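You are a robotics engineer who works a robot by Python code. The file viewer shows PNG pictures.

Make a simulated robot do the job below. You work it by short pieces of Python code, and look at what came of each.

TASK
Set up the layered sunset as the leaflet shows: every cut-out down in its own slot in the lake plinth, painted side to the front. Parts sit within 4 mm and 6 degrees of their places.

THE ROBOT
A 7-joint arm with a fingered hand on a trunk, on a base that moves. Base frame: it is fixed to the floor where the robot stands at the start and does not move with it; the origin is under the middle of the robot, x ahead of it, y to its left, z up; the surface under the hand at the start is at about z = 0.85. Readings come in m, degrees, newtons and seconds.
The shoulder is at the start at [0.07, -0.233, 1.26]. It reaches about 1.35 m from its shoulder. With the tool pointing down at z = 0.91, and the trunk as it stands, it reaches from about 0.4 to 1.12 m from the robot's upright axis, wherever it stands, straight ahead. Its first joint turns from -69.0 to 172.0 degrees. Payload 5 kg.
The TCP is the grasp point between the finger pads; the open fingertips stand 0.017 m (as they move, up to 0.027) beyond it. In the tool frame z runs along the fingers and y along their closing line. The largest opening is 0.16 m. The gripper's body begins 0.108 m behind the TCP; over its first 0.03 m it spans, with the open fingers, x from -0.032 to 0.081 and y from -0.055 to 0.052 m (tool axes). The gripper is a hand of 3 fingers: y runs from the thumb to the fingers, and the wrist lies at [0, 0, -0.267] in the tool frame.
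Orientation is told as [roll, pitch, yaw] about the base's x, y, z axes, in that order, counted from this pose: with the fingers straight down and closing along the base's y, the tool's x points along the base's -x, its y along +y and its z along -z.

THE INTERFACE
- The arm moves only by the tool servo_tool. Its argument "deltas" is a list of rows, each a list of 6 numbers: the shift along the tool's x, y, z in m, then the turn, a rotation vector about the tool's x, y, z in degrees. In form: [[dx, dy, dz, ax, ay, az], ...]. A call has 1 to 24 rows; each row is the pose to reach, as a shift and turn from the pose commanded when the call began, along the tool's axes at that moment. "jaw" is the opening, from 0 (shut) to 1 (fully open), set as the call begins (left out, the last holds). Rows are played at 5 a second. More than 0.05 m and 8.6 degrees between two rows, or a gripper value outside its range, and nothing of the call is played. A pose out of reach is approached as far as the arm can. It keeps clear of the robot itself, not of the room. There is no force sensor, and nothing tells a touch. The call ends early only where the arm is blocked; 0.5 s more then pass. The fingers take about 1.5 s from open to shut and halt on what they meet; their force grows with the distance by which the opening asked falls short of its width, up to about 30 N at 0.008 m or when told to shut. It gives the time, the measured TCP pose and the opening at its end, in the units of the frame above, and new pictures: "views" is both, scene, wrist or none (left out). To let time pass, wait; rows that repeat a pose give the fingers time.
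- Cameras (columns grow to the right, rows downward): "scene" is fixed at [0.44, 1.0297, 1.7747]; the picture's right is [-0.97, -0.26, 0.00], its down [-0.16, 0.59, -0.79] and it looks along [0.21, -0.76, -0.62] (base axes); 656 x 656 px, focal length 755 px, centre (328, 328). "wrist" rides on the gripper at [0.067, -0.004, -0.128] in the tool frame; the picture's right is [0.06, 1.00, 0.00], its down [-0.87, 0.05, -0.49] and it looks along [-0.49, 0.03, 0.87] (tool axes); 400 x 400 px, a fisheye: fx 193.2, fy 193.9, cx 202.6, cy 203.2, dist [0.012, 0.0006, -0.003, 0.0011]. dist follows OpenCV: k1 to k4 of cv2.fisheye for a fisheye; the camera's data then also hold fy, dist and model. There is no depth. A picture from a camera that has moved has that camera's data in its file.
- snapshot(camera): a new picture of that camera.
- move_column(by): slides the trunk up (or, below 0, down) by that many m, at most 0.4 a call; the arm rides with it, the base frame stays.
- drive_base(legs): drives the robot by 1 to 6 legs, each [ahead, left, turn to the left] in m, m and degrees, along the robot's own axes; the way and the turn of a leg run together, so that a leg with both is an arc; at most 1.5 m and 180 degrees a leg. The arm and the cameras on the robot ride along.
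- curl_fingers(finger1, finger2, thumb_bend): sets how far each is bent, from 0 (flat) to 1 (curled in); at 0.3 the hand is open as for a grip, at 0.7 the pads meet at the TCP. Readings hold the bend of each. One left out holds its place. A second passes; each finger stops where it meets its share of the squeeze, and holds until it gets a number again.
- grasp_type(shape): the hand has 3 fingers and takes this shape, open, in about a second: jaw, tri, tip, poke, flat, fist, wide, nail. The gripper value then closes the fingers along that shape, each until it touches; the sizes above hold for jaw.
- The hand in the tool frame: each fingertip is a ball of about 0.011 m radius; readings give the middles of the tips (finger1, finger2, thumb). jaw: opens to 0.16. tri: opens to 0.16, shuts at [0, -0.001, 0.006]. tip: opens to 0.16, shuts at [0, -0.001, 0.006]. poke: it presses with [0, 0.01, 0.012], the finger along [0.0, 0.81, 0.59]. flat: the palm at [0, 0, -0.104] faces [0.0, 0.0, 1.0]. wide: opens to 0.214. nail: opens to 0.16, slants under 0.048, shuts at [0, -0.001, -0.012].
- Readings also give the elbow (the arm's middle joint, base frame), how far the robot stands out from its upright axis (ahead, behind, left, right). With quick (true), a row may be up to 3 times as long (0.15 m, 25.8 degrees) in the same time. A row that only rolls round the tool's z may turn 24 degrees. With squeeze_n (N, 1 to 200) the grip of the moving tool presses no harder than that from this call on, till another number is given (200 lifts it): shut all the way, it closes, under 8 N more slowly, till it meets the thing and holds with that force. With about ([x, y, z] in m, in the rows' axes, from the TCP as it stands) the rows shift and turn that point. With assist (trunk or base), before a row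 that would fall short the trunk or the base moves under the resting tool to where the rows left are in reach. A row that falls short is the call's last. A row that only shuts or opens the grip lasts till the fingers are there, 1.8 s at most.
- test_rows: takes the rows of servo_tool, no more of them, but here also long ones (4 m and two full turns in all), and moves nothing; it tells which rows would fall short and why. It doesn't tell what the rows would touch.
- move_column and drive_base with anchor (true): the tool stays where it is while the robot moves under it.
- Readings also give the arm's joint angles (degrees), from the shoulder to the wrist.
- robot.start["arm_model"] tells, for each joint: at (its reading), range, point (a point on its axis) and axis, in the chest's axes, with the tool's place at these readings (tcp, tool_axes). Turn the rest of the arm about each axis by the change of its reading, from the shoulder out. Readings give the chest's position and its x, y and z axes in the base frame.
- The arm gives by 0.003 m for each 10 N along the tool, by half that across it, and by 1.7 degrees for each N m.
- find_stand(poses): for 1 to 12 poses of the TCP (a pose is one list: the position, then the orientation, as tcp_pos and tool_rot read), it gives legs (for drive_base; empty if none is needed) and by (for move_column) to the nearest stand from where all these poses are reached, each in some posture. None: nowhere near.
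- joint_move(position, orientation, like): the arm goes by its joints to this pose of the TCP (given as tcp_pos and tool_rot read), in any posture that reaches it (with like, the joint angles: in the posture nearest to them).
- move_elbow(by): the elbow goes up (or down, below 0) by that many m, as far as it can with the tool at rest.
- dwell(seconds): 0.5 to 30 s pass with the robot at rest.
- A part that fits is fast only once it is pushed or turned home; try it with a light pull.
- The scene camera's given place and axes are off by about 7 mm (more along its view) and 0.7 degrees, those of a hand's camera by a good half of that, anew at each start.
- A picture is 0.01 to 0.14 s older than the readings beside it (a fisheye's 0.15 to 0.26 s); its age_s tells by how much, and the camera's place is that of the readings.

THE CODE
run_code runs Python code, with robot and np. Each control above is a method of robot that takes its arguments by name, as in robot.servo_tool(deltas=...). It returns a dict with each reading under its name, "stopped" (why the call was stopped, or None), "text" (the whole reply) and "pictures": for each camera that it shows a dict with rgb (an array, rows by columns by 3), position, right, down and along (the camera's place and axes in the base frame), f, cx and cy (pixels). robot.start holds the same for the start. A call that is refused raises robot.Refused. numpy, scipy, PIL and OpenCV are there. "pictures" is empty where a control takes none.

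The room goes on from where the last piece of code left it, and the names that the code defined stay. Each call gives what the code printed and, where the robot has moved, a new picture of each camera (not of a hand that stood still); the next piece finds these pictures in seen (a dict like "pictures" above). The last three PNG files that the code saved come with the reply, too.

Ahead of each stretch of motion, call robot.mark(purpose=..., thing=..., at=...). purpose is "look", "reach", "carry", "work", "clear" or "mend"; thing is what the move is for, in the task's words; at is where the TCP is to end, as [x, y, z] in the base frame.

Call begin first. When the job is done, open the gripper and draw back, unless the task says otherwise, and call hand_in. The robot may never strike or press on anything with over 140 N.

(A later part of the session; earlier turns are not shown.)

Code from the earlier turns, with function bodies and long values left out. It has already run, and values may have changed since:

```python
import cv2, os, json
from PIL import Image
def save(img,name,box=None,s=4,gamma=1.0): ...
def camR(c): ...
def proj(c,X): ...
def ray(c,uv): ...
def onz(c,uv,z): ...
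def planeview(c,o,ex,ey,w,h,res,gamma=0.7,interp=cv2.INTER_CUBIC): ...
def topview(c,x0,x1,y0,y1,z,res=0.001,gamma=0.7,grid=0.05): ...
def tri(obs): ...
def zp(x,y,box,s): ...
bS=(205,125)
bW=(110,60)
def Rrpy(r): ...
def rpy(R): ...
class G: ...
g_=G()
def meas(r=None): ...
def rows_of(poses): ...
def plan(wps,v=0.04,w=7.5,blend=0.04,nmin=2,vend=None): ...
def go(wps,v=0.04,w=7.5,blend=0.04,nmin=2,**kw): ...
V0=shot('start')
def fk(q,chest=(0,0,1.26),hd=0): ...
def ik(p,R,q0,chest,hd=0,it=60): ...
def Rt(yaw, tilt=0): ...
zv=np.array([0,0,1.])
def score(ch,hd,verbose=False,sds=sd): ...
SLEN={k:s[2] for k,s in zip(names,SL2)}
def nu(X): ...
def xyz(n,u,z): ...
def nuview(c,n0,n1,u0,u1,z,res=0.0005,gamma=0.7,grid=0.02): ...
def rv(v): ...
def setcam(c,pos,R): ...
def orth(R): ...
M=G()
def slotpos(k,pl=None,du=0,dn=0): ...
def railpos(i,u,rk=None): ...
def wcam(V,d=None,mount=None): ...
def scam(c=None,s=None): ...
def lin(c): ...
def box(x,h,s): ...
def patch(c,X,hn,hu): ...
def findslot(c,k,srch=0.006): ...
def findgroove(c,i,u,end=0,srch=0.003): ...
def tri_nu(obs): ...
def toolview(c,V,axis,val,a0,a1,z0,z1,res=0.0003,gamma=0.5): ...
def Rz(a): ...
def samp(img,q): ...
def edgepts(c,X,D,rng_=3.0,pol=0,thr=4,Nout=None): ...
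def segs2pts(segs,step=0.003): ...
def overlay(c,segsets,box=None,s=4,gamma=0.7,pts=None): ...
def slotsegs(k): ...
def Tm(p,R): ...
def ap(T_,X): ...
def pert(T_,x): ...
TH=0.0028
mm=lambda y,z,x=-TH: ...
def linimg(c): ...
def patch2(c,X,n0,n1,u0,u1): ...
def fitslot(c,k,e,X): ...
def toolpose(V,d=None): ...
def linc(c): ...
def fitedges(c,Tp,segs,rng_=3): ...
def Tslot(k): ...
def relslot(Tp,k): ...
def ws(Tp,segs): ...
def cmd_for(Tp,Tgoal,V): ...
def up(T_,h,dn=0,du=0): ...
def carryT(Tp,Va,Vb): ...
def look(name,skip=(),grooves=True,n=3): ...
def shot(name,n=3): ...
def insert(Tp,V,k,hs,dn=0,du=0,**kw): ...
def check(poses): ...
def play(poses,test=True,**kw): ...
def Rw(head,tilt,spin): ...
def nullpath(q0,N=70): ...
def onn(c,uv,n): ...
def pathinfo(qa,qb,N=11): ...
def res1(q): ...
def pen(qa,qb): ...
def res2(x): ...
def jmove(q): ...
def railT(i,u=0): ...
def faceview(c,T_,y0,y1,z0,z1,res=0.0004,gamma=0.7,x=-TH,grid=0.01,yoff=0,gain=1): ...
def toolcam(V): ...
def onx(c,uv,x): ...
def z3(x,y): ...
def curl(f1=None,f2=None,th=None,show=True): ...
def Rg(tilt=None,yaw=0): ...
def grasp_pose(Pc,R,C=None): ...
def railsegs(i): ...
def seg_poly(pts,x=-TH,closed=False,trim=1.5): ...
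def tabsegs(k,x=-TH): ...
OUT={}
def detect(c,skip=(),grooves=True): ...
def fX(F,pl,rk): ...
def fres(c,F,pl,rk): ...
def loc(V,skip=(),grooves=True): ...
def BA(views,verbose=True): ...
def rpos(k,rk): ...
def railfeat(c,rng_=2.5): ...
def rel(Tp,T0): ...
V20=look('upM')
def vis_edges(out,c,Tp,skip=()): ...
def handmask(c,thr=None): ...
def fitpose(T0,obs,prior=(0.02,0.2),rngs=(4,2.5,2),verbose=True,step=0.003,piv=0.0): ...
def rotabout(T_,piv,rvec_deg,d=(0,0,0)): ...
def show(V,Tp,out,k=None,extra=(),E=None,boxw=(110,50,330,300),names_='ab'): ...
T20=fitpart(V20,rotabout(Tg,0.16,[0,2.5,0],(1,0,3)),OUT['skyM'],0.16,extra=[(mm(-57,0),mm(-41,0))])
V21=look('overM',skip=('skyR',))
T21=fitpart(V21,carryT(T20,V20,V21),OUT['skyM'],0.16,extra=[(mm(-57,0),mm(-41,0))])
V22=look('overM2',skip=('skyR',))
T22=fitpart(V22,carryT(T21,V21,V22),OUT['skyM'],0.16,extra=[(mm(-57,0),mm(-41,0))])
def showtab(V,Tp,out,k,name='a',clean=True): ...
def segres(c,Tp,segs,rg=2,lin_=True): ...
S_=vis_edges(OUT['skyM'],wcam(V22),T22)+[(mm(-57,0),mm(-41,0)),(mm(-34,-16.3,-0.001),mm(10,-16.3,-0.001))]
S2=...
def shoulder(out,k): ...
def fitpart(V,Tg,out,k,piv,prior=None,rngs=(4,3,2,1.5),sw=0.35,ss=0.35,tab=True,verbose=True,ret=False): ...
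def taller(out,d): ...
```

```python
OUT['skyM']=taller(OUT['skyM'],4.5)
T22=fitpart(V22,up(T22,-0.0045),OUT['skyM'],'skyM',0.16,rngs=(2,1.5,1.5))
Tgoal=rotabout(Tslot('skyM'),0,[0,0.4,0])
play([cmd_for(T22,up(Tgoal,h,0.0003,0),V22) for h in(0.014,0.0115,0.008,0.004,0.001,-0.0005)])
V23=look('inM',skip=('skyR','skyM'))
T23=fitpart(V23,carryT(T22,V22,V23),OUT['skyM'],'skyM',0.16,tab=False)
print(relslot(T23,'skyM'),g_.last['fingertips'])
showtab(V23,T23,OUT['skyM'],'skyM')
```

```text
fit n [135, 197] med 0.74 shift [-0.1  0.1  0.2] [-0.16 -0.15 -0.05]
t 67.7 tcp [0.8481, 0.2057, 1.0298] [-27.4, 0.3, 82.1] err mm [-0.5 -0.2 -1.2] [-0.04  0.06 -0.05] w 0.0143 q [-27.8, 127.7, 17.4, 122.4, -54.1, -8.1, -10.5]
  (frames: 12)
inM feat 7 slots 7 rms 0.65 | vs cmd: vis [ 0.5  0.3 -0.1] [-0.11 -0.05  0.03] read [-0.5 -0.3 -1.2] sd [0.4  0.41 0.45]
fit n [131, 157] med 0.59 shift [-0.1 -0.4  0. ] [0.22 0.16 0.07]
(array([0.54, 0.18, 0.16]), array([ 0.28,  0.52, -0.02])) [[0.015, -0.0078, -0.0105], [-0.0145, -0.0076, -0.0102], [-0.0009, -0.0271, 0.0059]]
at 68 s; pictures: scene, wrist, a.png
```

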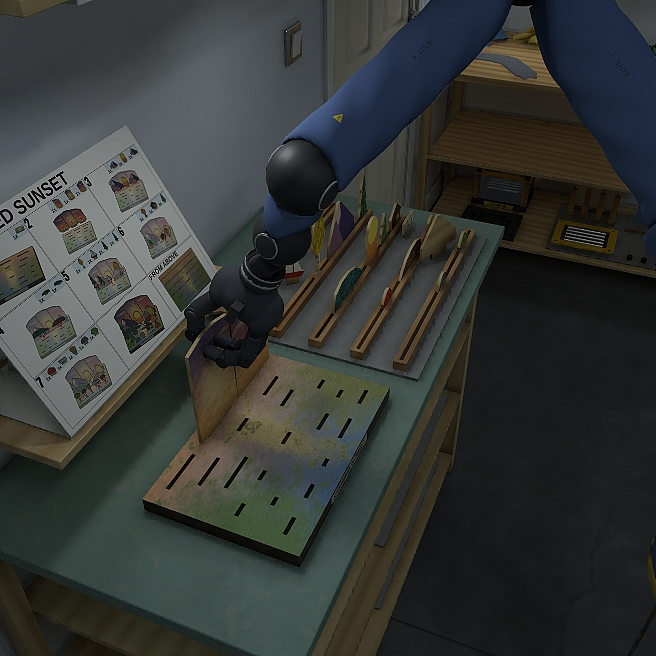

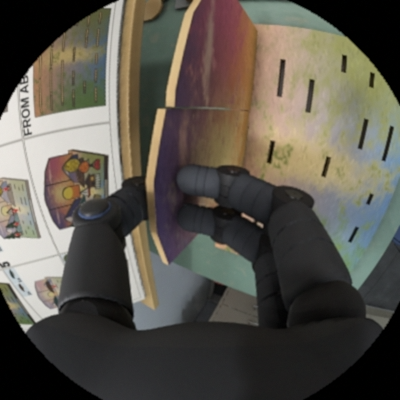

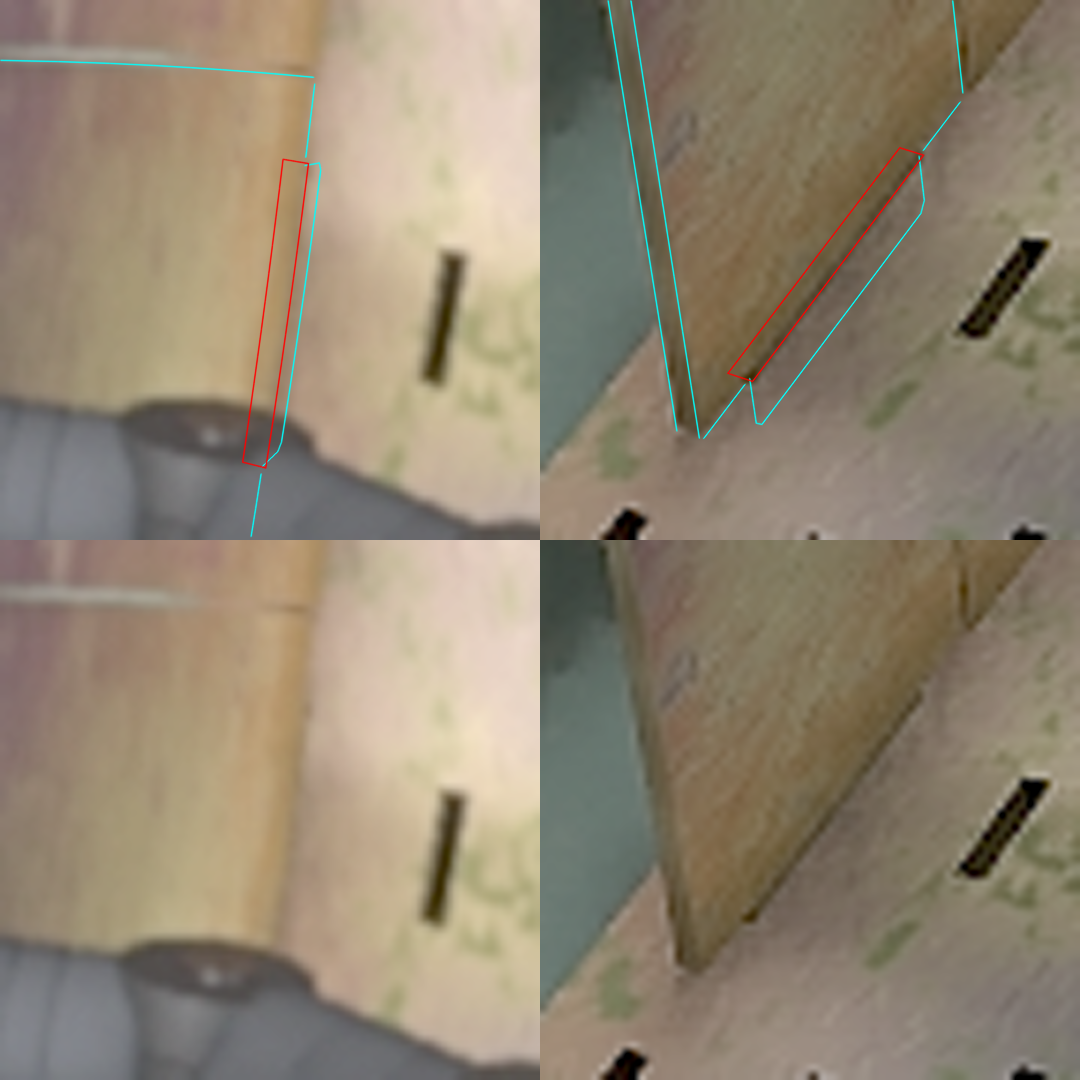

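```python
def inhand(V,Tp):
    H_=np.linalg.inv(Tm(*toolpose(V)))@Tp; n_=H_[:3,0]; o=H_[:3,3]; zz=H_[:3,2]
    C=o+zz*((0.0012-o[2])/zz[2]); print('in hand: tilt %.1f'%np.degrees(np.arctan2(n_[2],-n_[1])),'yaw %.1f'%np.degrees(np.arcsin(n_[0])),'C',(C*1e3).round(1),'h %.1f'%(np.linalg.norm(C-o)*1e3)); return H_
inhand(V23,T23); inhand(V20,T20)
TILT=27.0; CT=np.array([0,-0.0132,0.0012]); DZ=0.0045
def partT(i,u): return up(railT(i,u),-DZ)
OUT['skyL']=[(59,0),(59,135.5),(8,163.5),(-59,181.5),(-59,0)]
TL=partT(4,-0.2415); Rk=Rg(None,M.rack[2]); PcL=ap(TL,[0,-0.003,0.141])
robot.mark(purpose='clear',thing='middle sky panel',at=(g_.p+0.07*zv).tolist())
curl(0.68,0.68,0.605)
V24=look('relM',skip=('skyR','skyM'))
pg,_=grasp_pose(PcL,Rk)
pl=plan([(g_.p+xyz(0.001,0,0.075),g_.R),(xyz(0.80,0.15,1.125),Rk),(xyz(0.90,-0.12,1.115),Rk),(pg+xyz(0.003,0,0.075),Rk),(pg+xyz(0.003,0,0.055),Rk)],v=0.046,blend=0.025)
robot.mark(purpose='reach',thing='left sky panel',at=pg.tolist())
r=play(pl); print('bend',r['bend'],'tips',(np.array(r['fingertips'])*1e3).round(1).tolist())
PLACED=['skyR','skyM']
V25=look('preL',skip=PLACED)
TL2=fitpart(V25,rotabout(TL,0,[0,-1,0]),OUT['skyL'],'skyL',0,prior=[0.0003,0.003,0.001,0.003,0.03,0.005],tab=False); print(rel(TL2,TL))
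show(V25,TL2,OUT['skyL'],boxw=(130,70,350,320))
```

```text
in hand: tilt 28.0 yaw -0.1 C [  1.4 -15.    1.2] h 159.3
in hand: tilt 25.9 yaw 0.1 C [  2.  -14.2   1.2] h 155.1
bend [0.72, 0.72, 0.6] tips [[15.8, 9.3, 0.7], [-15.1, 9.5, 0.5], [0.5, -32.7, 5.4]] w 0.0294 None
  (frames: 12)
relM feat 7 slots 7 rms 0.66 | vs cmd: vis [0.4 1.2 0.2] [-0.1  -0.07  0.03] read [-0.3  0.3  0.9] sd [0.45 0.42 0.49]
t 73.2 tcp [0.8882, -0.3693, 1.0619] [-26.6, -0.2, 82.6] err mm [-0.2  0.6 -0.7] [ 0.25  0.37 -0.05] w 0.0351 q [14.0, 109.5, -29.5, 74.7, -52.8, 17.3, -75.5]
bend [0.68, 0.68, 0.6] tips [[14.9, 15.0, 6.2], [-14.4, 14.2, 6.8], [0.5, -32.7, 5.4]]
  (frames: 9)
preL feat 63 slots 0 rms 0.81 | vs cmd: vis [ 1.4  0.3 -0.1] [0.11 0.39 0.23] read [-0.3  0.6 -0.7] sd [0.5  0.61 0.5 ]
fit n [86, 159] med 0.59 shift [ 0.3 -1.2  1. ] [-0.16 -0.11 -0.1 ]
(array([ 0.24, -1.15,  0.98]), array([-0.16, -1.11, -0.11]))
at 73 s; pictures: scene, wrist, a.png
```

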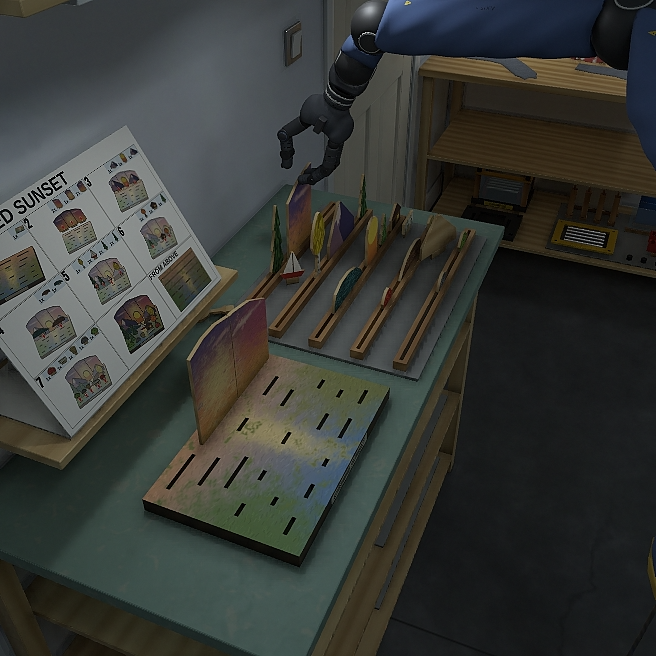

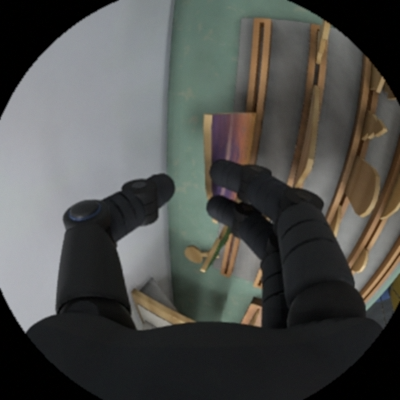

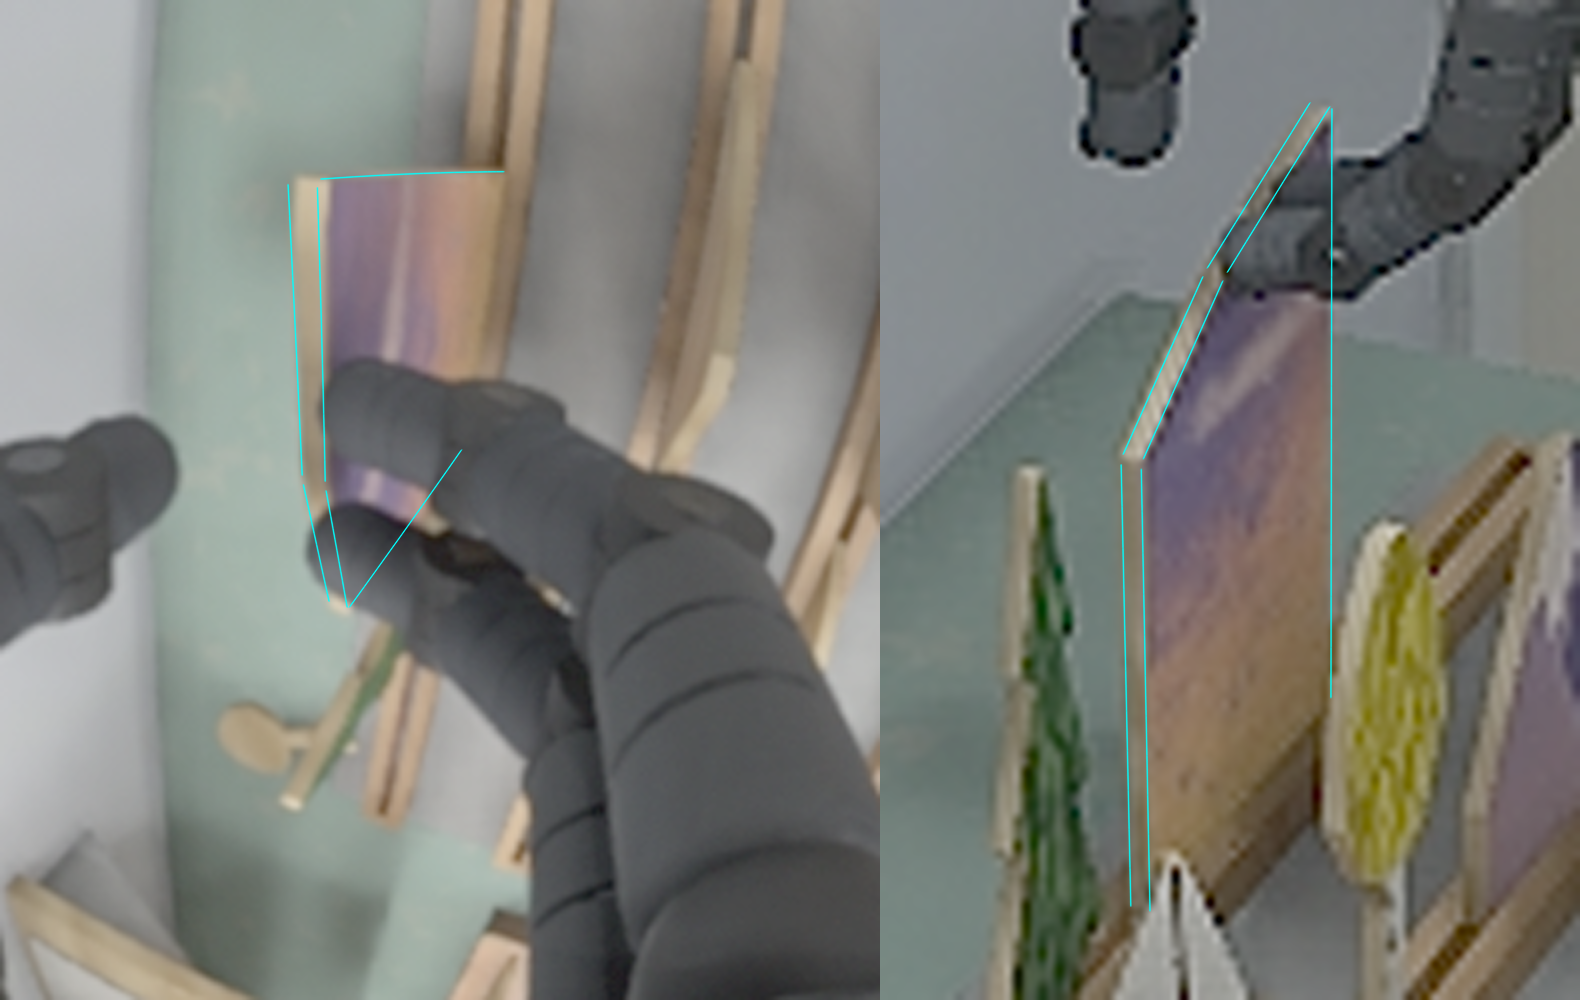

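```python
TILT=27.5; CT=np.array([0,-0.0145,0.0012]); Rk=Rg(None,M.rack[2])
def fitpart(V,Tg,out,k,piv,prior=None,rngs=(4,3,2,1.5),sw=0.35,ss=0.45,tab=True,verbose=True,ret=False,zs=0.06,skipw=(),skips=()):
    w,s=wcam(V),scam(V['scene']); h=round(SLEN[k]*1e3/4)*2
    low=shoulder(out,k)*3 if tab else []
    tb=[(mm(-h,-2),mm(-h,-13)),(mm(h,-2,TH),mm(h,-13,TH))]*2 if tab else []
    se=[]
    for a,b in vis_edges(out,s,Tg,skips):
        if a[2]>b[2]: a,b=b,a
        if a[2]<zs-0.004: se.append((a,b if b[2]<zs else a+(b-a)*(zs-a[2])/(b[2]-a[2])))
    obs=[(w,vis_edges(out,w,Tg,skipw)+low,sw)]+([(s,se+low+tb,ss)] if ss else [])
    Tp,E=fitpose(Tg,obs,prior=prior or [0.002,0.002,0.003,0.015,0.04,0.03],rngs=rngs,piv=piv,verbose=verbose)
    if ret: return Tp,[np.mean(np.log1p((((proj(c,ap(Tp,X))-q)*n).sum(1)/sg)**2)) for c,X,q,n,sg in E]
    return Tp
RAILP=[0.0003,0.003,0.001,0.003,0.03,0.005]
TL2=fitpart(V25,rotabout(TL,0,[0,-1.7,0]),OUT['skyL'],'skyL',0,prior=RAILP,tab=False); print(rel(TL2,TL))
pg,_=grasp_pose(ap(TL,[-0.001,-0.003,0.141]),Rk)
go([(pg,Rk)],v=0.018,w=3)
curl(0.9,0.9,0.63)
V26=look('heldL',skip=PLACED)
robot.mark(purpose='carry',thing='left sky panel',at=(slotpos('skyL')+0.14*zv).tolist())
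Tg=up(TL,0.005,0,-0.001)
pe,Re=cmd_for(Tg,up(Tslot('skyL'),0.027,-0.001,0.005),V26)
lift=[(pg+h*zv,Rk) for h in(0.0005,0.004,0.012)]
g0=(g_.p,g_.R); g_.p=pg+0.012*zv
pl=lift+plan([(pg+0.05*zv,Rk),(pg+xyz(-0.02,0,0.165),Rk),(xyz(0.79,-0.24,1.185),Rk),(xyz(0.755,-0.05,1.17),Rk),(xyz(0.755,0.40,1.08),Re),(pe+xyz(-0.008,0.008,0.02),Re),(pe,Re)],v=0.046,blend=0.025)[1:]
g_.p,g_.R=g0
r=play(pl); print(len(pl),'bend',r['bend'],'tips',(np.array(r['fingertips'])*1e3).round(1).tolist())
V27=look('overL',skip=PLACED)
T27=fitpart(V27,carryT(Tg,V26,V27),OUT['skyL'],'skyL',0.14,rngs=(6,4,3,2,1.5))
print(relslot(T27,'skyL')); inhand(V27,T27)
show(V27,T27,OUT['skyL'],'skyL',slotsegs('skyL')); showtab(V27,T27,OUT['skyL'],'skyL','b')
```

```text
fit n [89, 33] med 0.75 shift [-0.1 -1.4  2.1] [-0.13  0.51 -0.8 ]
(array([-0.18, -1.38,  2.06]), array([-0.11, -1.19, -0.8 ]))
t 74.7 tcp [0.8835, -0.3682, 1.0057] [-27.3, -0.1, 82.7] err mm [ 0.2  1.1 -1.2] [0.12 0.19 0.05] w 0.0351 q [18.3, 107.9, -37.3, 77.4, -47.5, 14.5, -74.1]
bend [0.76, 0.75, 0.62] tips [[14.5, -2.3, -1.1], [-15.1, -1.8, -1.8], [-0.1, -27.3, 5.3]] w 0.016 None
  (frames: 12)
heldL feat 63 slots 0 rms 0.85 | vs cmd: vis [-0.4  0.6 -1.4] [-0.16  0.23  0.06] read [-1.2  1.2 -2.1] sd [0.4  0.99 0.42]
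Traceback (most recent call last):
  File "code53", line 28, in <module>
    r=play(pl); print(len(pl),'bend',r['bend'],'tips',(np.array(r['fingertips'])*1e3).round(1).tolist())
  File "code27", line 13, in play
    r=_play(poses,**kw)
  File "code5", line 48, in play
    r=robot.servo_tool(deltas=rows_of(ch),**kw); g_.last=r; kw.pop('jaw',None)
Refused: row 4 steps farther than a row can; nothing moved
at 76 s; pictures: scene, wrist
```

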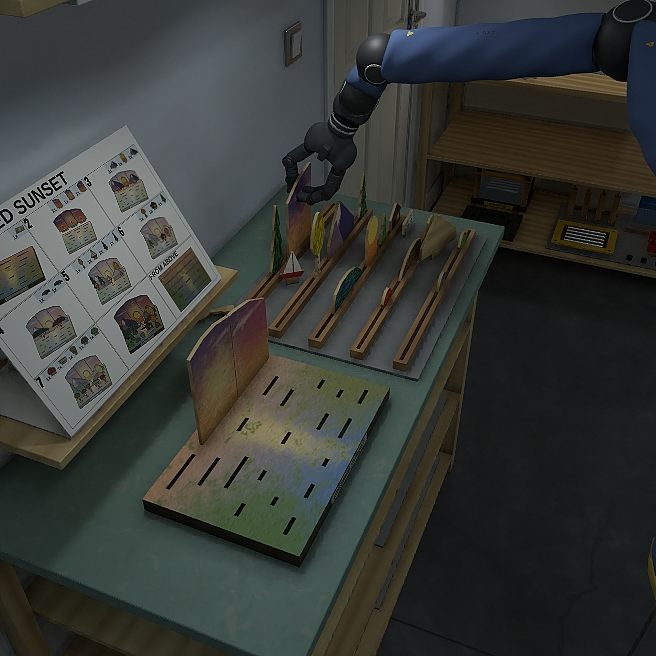

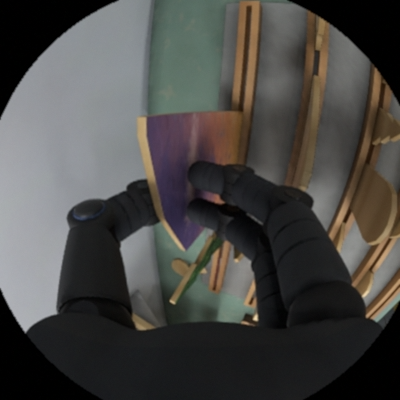

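```python
def liftplan(wps,v=0.045,blend=0.025,hs=(0.0005,0.004,0.012)):
    p0,R0c=g_.p.copy(),g_.R
    lift=[(p0+h*zv,R0c) for h in hs]
    g_.p=p0+hs[-1]*zv
    try: pl=plan(wps,v=v,blend=blend)
    finally: g_.p=p0
    return lift+pl
pl=liftplan([(pg+0.05*zv,Rk),(pg+xyz(-0.02,0,0.165),Rk),(xyz(0.79,-0.24,1.185),Rk),(xyz(0.755,-0.05,1.17),Rk),(xyz(0.755,0.40,1.08),Re),(pe+xyz(-0.008,0.008,0.02),Re),(pe,Re)])
r=play(pl); print(len(pl),'bend',r['bend'],'tips',(np.array(r['fingertips'])*1e3).round(1).tolist())
V27=look('overL',skip=PLACED)
T27=fitpart(V27,carryT(Tg,V26,V27),OUT['skyL'],'skyL',0.14,rngs=(6,4,3,2,1.5))
print(relslot(T27,'skyL')); inhand(V27,T27)
show(V27,T27,OUT['skyL'],'skyL',slotsegs('skyL')); showtab(V27,T27,OUT['skyL'],'skyL','b')
```

```text
t 83.1 tcp [0.8621, 0.3277, 1.035] [-27.4, 0.1, 82.5] err mm [0.1 0.  0.3] [-0.09  0.11  0.17] w 0.0133 q [-40.0, 135.8, 32.4, 119.9, -58.3, -7.2, -0.1]
27 bend [0.77, 0.77, 0.62] tips [[15.1, -6.0, -3.7], [-14.7, -5.4, -4.0], [-0.7, -28.6, 5.5]]
  (frames: 12)
overL feat 6 slots 6 rms 0.68 | vs cmd: vis [1.2 0.1 0.5] [-0.21 -0.02  0.22] read [0.1 0.  0.3] sd [0.5  0.48 0.57]
fit n [93, 59] med 1.11 shift [ 2.7 -1.  -6.3] [-0.52  0.15 -0.8 ]
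(array([ 3.51,  2.12, 22.72]), array([-0.58, -0.11, -0.64]))
in hand: tilt 27.4 yaw 0.9 C [ -0.3 -19.    1.2] h 142.9
at 83 s; pictures: scene, wrist, a.png, b.png
```

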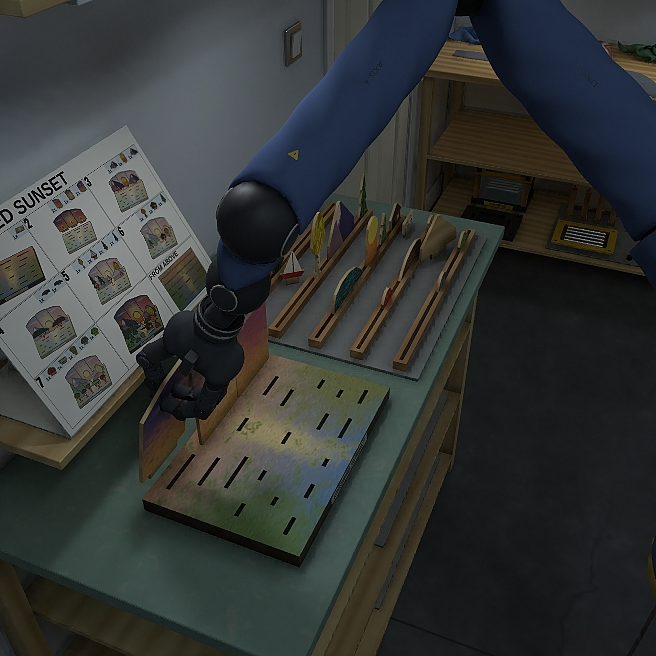

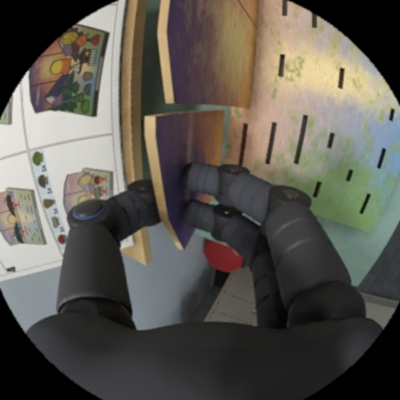

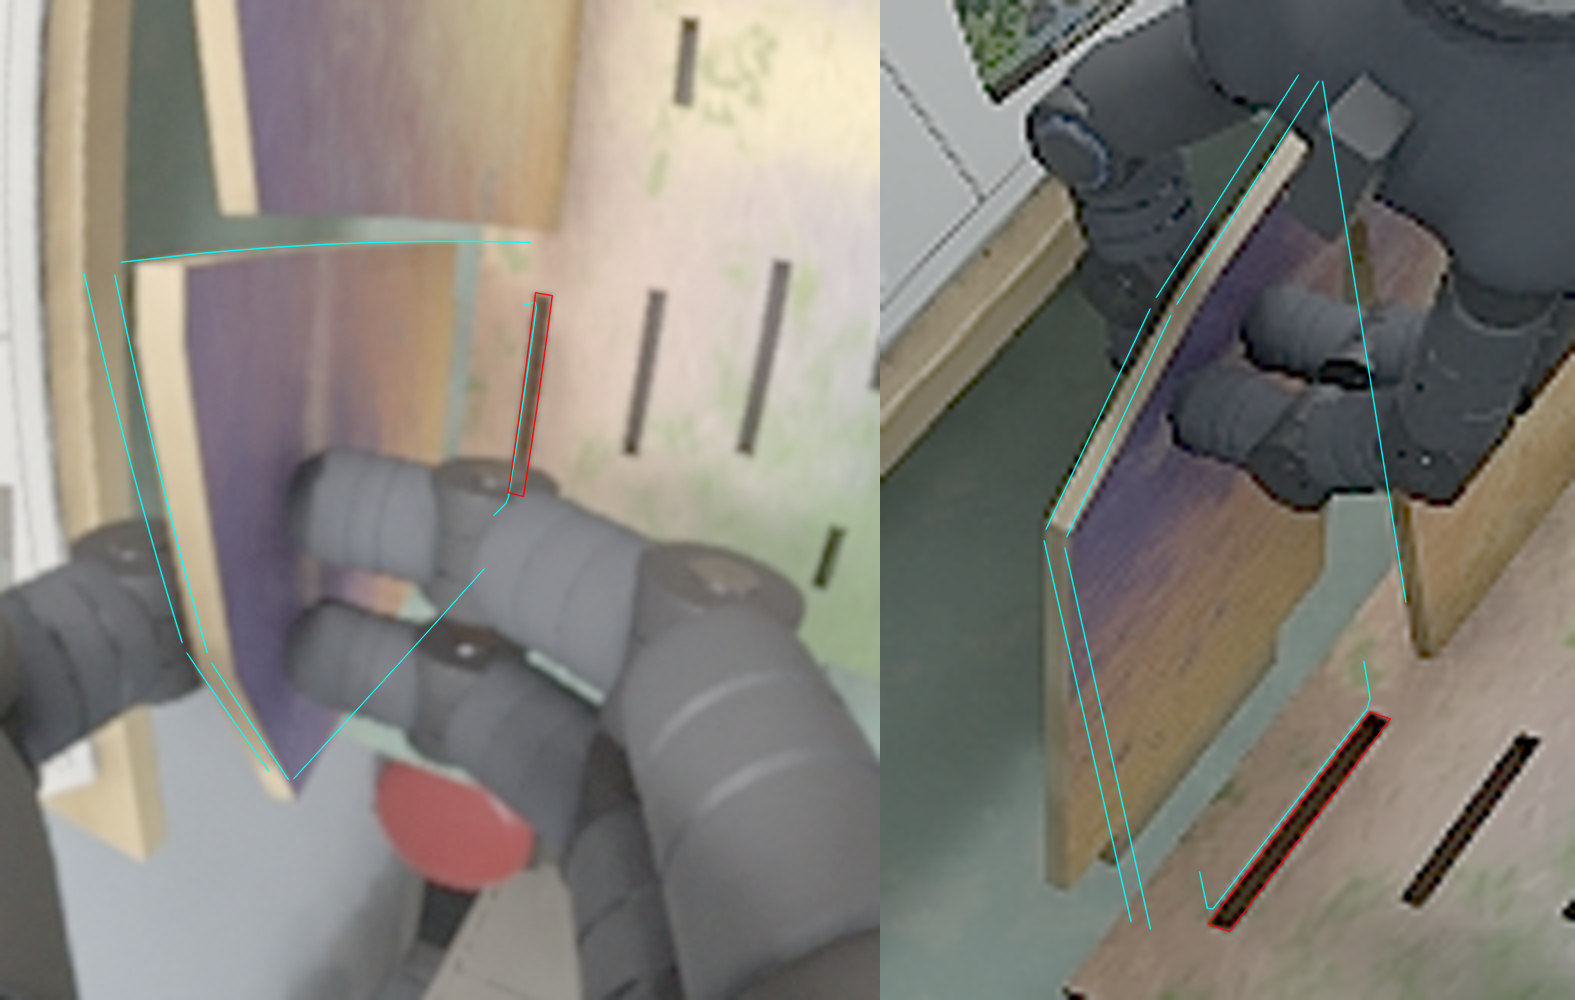

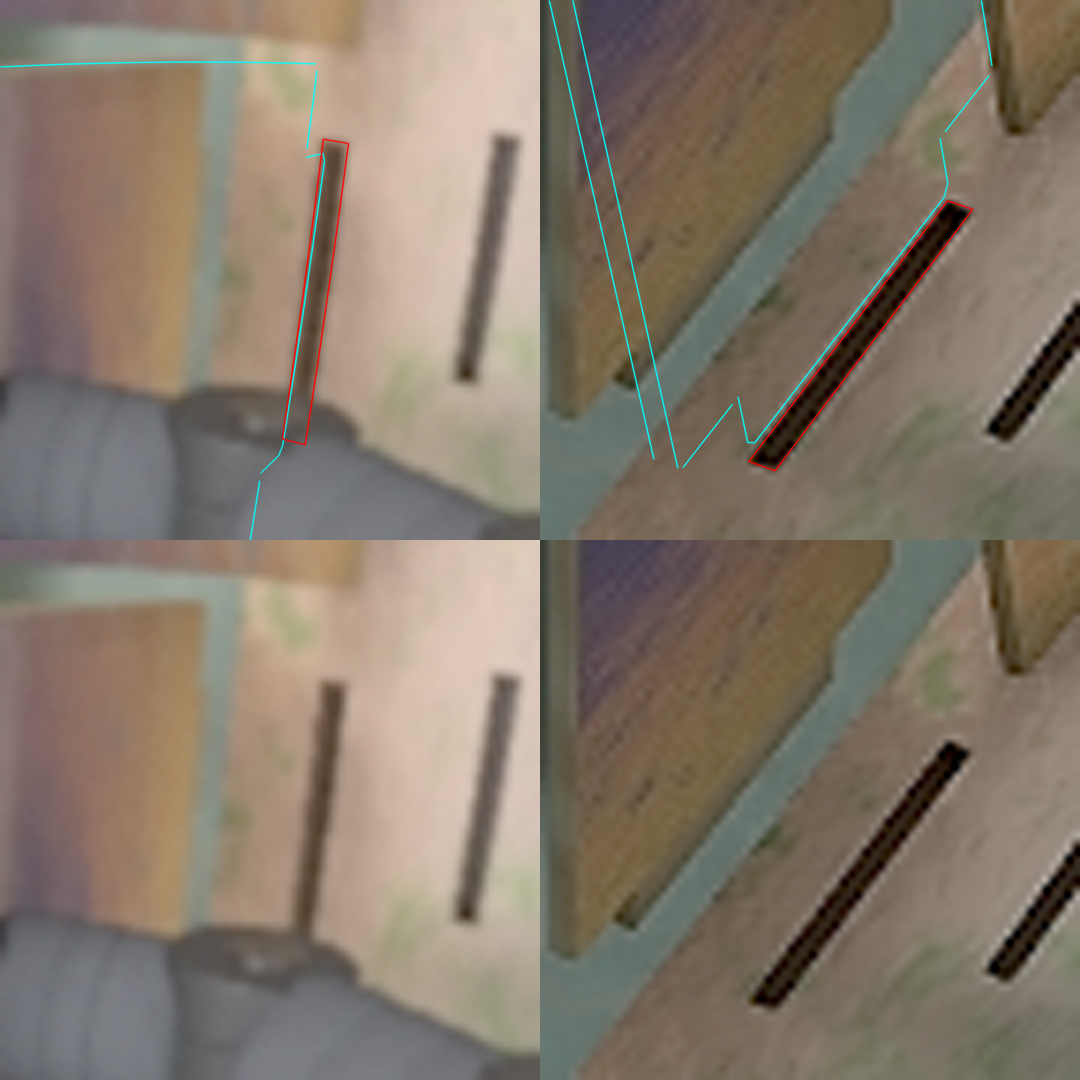

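```python
def fitmulti(V,Tg,out,k,piv,tilts=(-15,-12,-9,-6,-3,0,3),**kw):
    res=[]
    for a in tilts:
        Tp,cost=fitpart(V,rotabout(Tg,piv,[0,a,0]),out,k,piv,rngs=(4,3,2,1.5),verbose=False,ret=True,**kw); res.append((sum(cost),a,Tp))
    res.sort(key=lambda r:r[0]); print([(round(r[0],2),r[1]) for r in res])
    return fitpart(V,res[0][2],out,k,piv,rngs=(2,1.5,1.5),**kw)
T27=fitmulti(V27,carryT(Tg,V26,V27),OUT['skyL'],'skyL',0.14)
print(relslot(T27,'skyL')); inhand(V27,T27)
show(V27,T27,OUT['skyL'],'skyL',slotsegs('skyL'))
def scenediff(Va,Vb,box=(200,150,490,380),s=3,name='b'):
    a,b=Va['scene']['rgb'],Vb['scene']['rgb']; d=np.clip(np.abs(a.astype(float)-b)*4,0,255).astype(np.uint8)
    f=lambda im:cv2.resize(im[box[1]:box[3],box[0]:box[2]],None,fx=s,fy=s,interpolation=cv2.INTER_CUBIC)
    Image.fromarray(np.hstack([f((255*(b/255.)**0.6).astype(np.uint8)),f(d)])).save(name+'.png')
scenediff(V24,V27)
```

```text
[(np.float64(0.94), -9), (np.float64(0.99), -12), (np.float64(1.91), -3), (np.float64(2.06), -15), (np.float64(2.2), 0), (np.float64(2.26), 3), (np.float64(2.35), -6)]
fit n [145, 75] med 0.56 shift [-0.  -0.   0.1] [ 0.01 -0.01  0.01]
(array([25.45,  4.48, 30.12]), array([  0.5 , -10.91,   0.11]))
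in hand: tilt 16.6 yaw 0.2 C [ -0.  -15.    1.2] h 136.1
at 83 s; pictures: a.png, b.png
```

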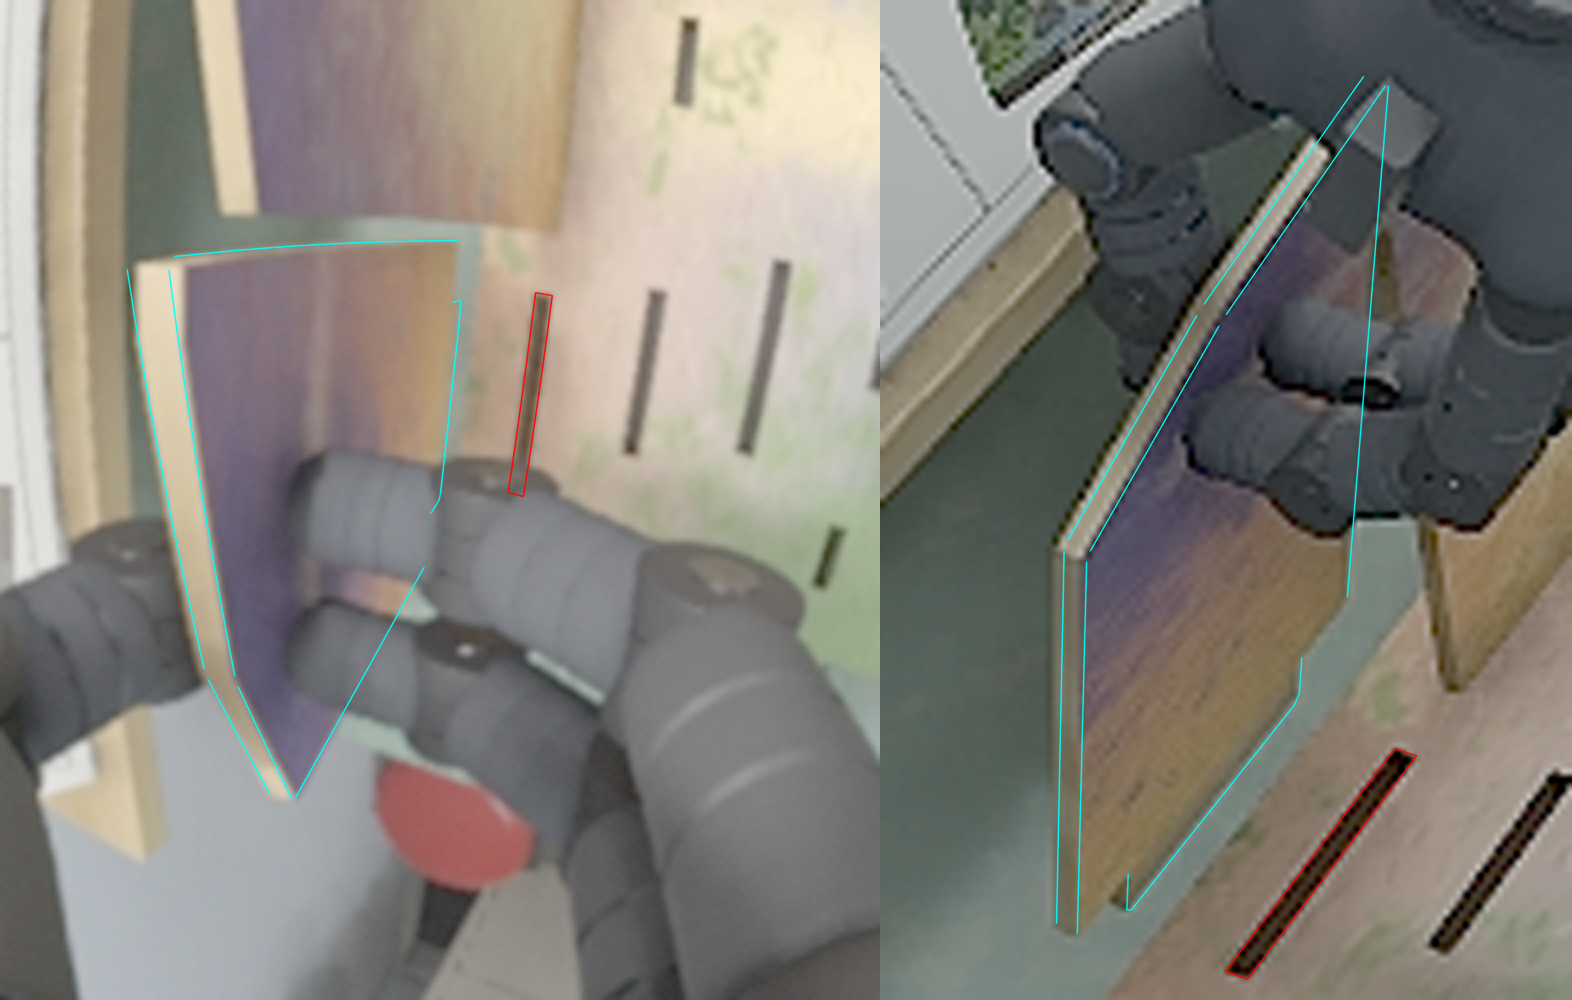

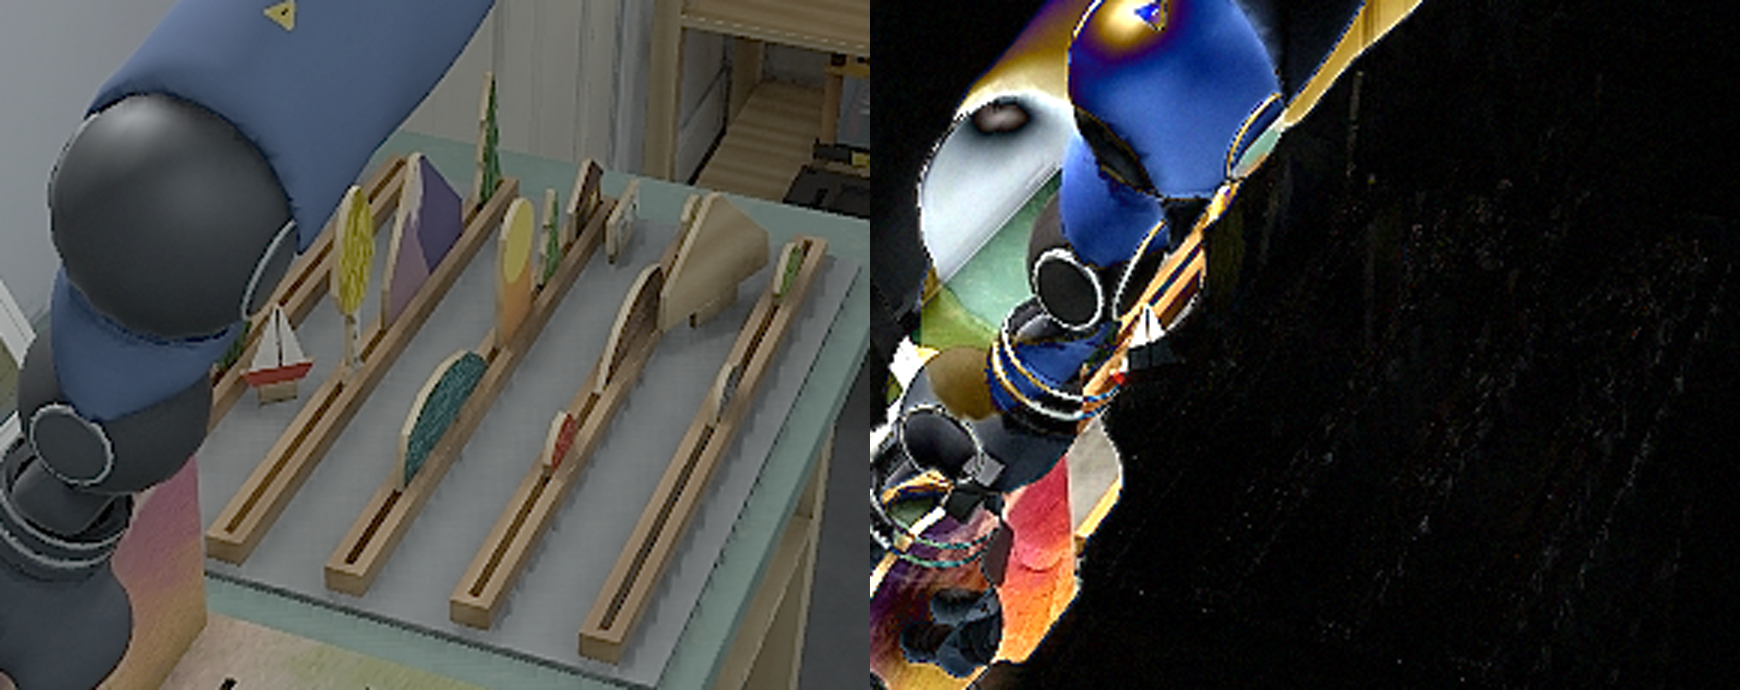

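```python
OUT['skyL']=[(59,0),(59,135.5),(8,164.5),(-33,176),(-59,179.5),(-59,0)]
T27=fitpart(V27,T27,OUT['skyL'],'skyL',0.14,rngs=(3,2,1.5,1.5)); print(relslot(T27,'skyL'))
go([cmd_for(T27,up(Tslot('skyL'),0.0215,0,0.001),V27)],v=0.008,w=4)
V28=look('overL2',skip=PLACED)
T28=fitmulti(V28,carryT(T27,V27,V28),OUT['skyL'],'skyL',0.14,tilts=(-4,-2,0,2))
print(relslot(T28,'skyL'),g_.last['fingertips']); inhand(V28,T28)
show(V28,T28,OUT['skyL'],'skyL',slotsegs('skyL')); showtab(V28,T28,OUT['skyL'],'skyL','b')
```

```text
fit n [147, 75] med 0.45 shift [-0.4 -0.   0. ] [ 0.02 -0.17  0.08]
(array([25.42,  4.48, 30.15]), array([  0.51, -11.08,   0.19]))
t 85.1 tcp [0.8621, 0.3258, 1.0302] [-16.4, 0.7, 82.2] err mm [ 0.5  0.3 -1.1] [-0.17  0.04  0.01] w 0.0133 q [-41.1, 136.5, 33.0, 113.5, -59.1, 6.6, -4.7]
  (frames: 12)
overL2 feat 6 slots 6 rms 0.54 | vs cmd: vis [ 1.2 -0.7 -0.3] [-0.31 -0.02  0.03] read [ 0.4  0.4 -1.1] sd [0.41 0.59 0.6 ]
[(np.float64(1.36), -2), (np.float64(1.57), 2), (np.float64(1.86), 0), (np.float64(1.92), -4)]
fit n [143, 91] med 0.58 shift [-0.  0. -0.] [ 0.1   0.09 -0.03]
(array([ 0.82,  1.34, 19.59]), array([ 0.42, -0.12, -0.07])) [[0.0151, -0.006, -0.0037], [-0.0147, -0.0054, -0.004], [-0.0007, -0.0286, 0.0055]]
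in hand: tilt 16.3 yaw -0.0 C [ -0.3 -15.1   1.2] h 137.2
at 85 s; pictures: scene, wrist, a.png, b.png
```

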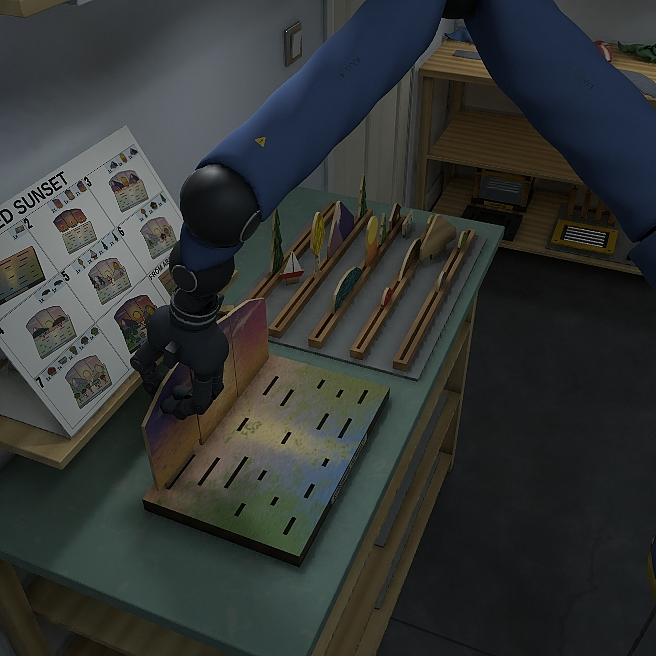

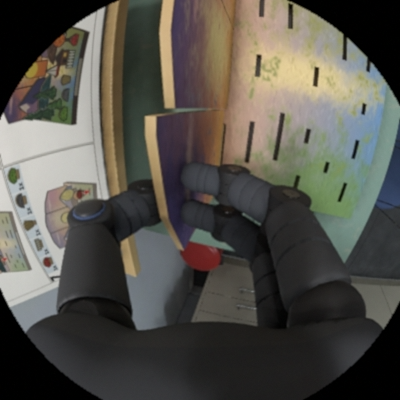

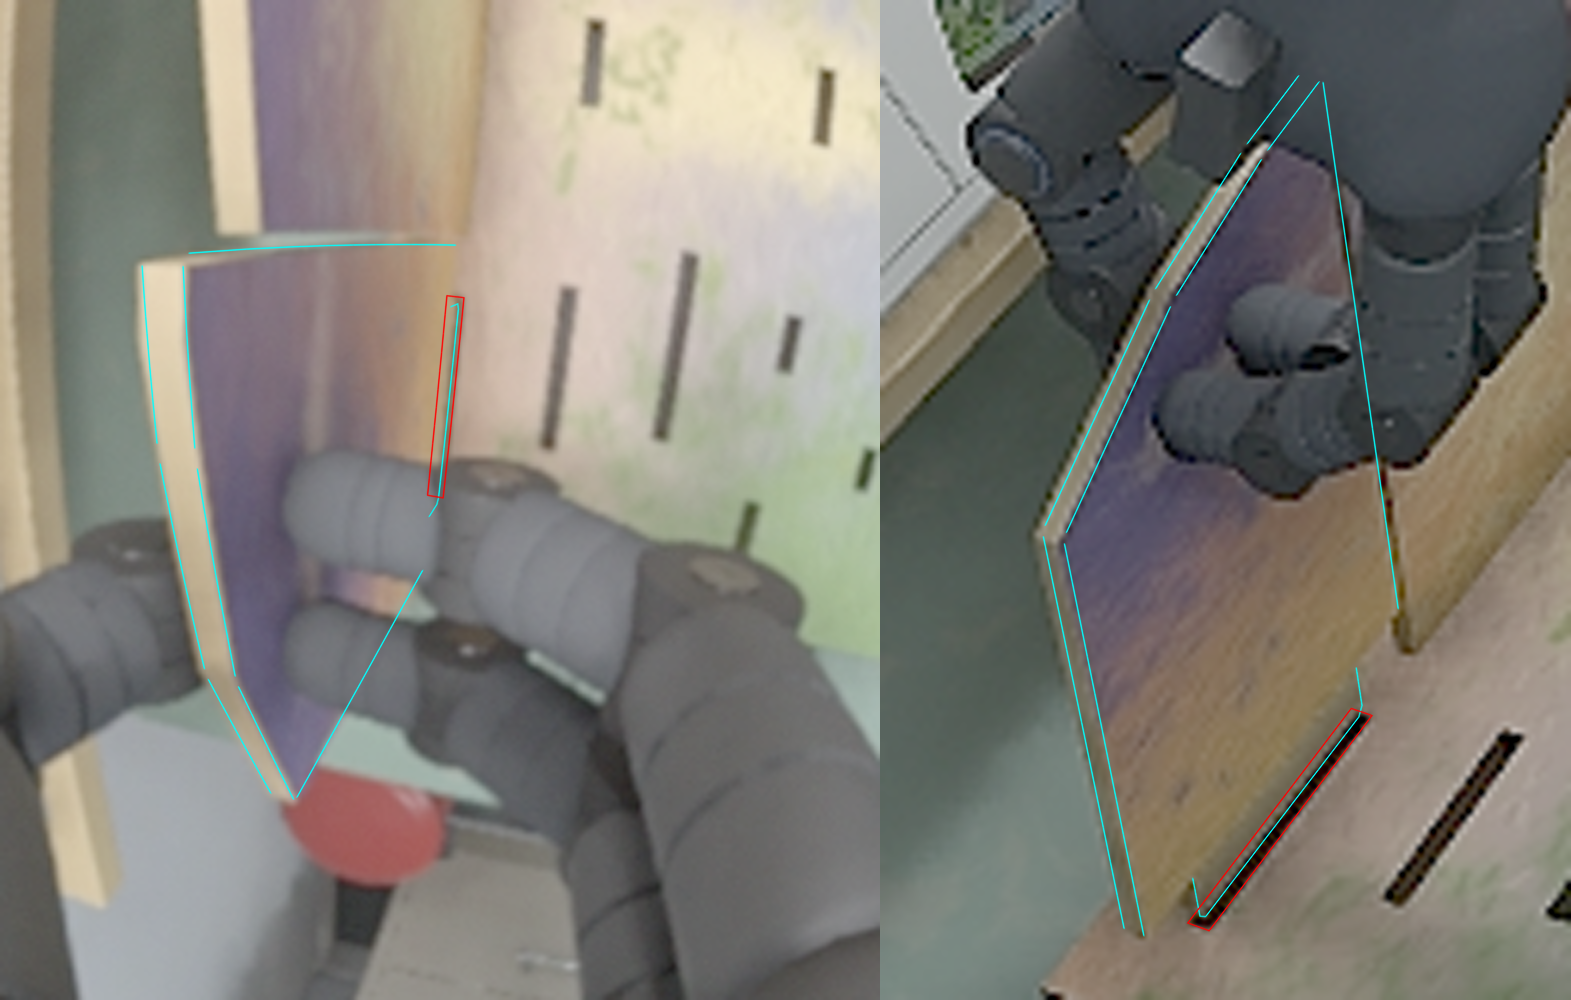

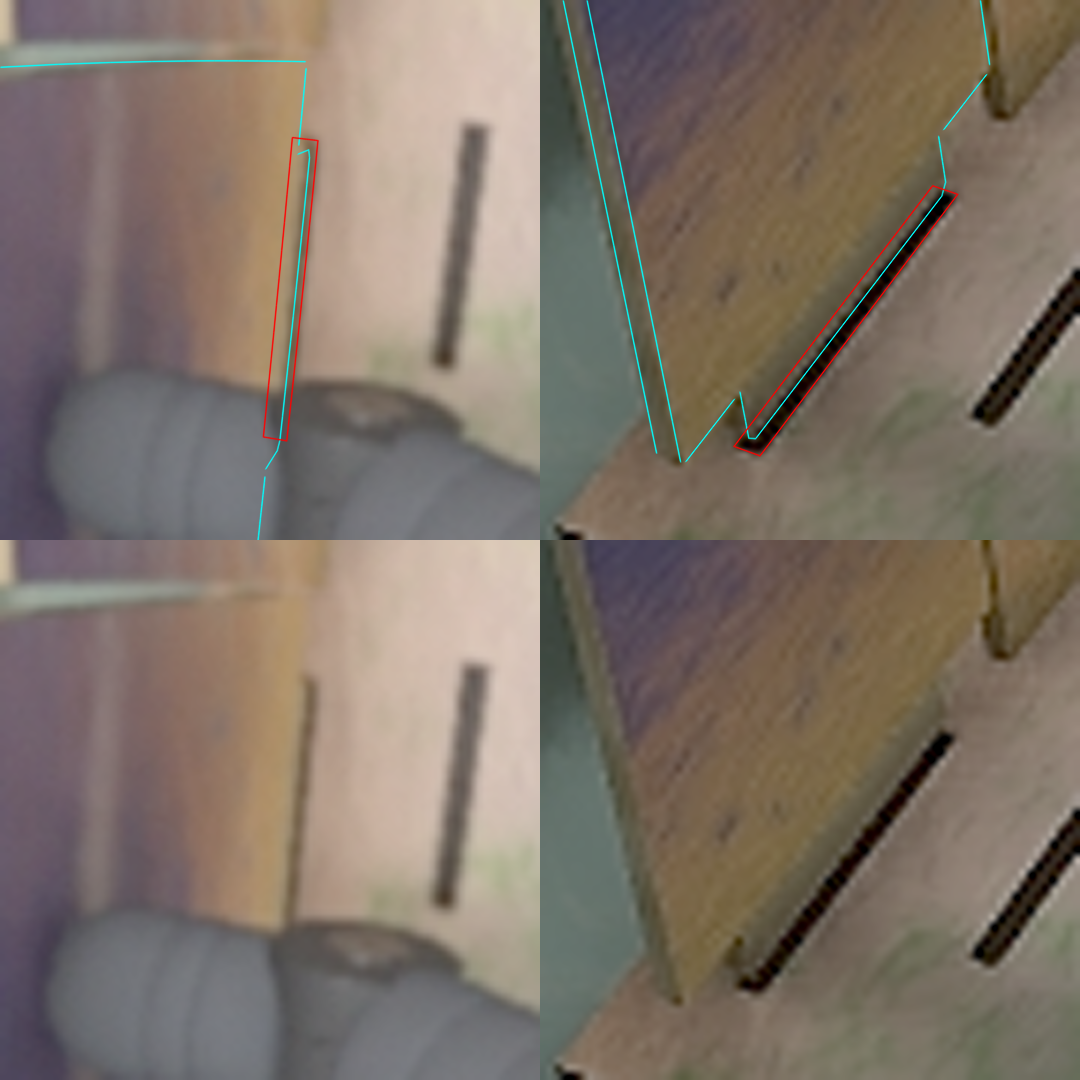

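```python
p0=g_.p.copy(); d=xyz(-0.0011,-0.0012,0)
play([(p0+d*min(1,(i+1)/1.0)-h*zv,g_.R) for i,h in enumerate((0.001,0.003,0.006,0.010,0.015,0.019,0.0203))])
V29=look('inL',skip=PLACED+['skyL'])
T29=fitpart(V29,carryT(T28,V28,V29),OUT['skyL'],'skyL',0.14,tab=False)
print(relslot(T29,'skyL'),g_.last['fingertips'])
showtab(V29,T29,OUT['skyL'],'skyL')
```

```text
t 86.7 tcp [0.8599, 0.3238, 1.0111] [-16.4, 0.7, 82.2] err mm [-0.5 -0.6  0.1] [-0.17  0.04  0.01] w 0.0133 q [-42.8, 136.1, 33.3, 113.7, -58.7, 4.9, -4.5]
  (frames: 12)
inL feat 6 slots 6 rms 0.56 | vs cmd: vis [1.9 0.1 2.4] [-0.31  0.03  0.02] read [-0.4 -0.7  0.1] sd [0.35 0.49 0.59]
fit n [136, 52] med 0.59 shift [-0.4 -0.1  0.9] [-0.28 -0.54  0.16]
(array([1.2 , 0.17, 2.92]), array([ 0.13, -0.61,  0.08])) [[0.0151, -0.006, -0.0037], [-0.0147, -0.0054, -0.004], [-0.0007, -0.0286, 0.0055]]
at 87 s; pictures: scene, wrist, a.png
```

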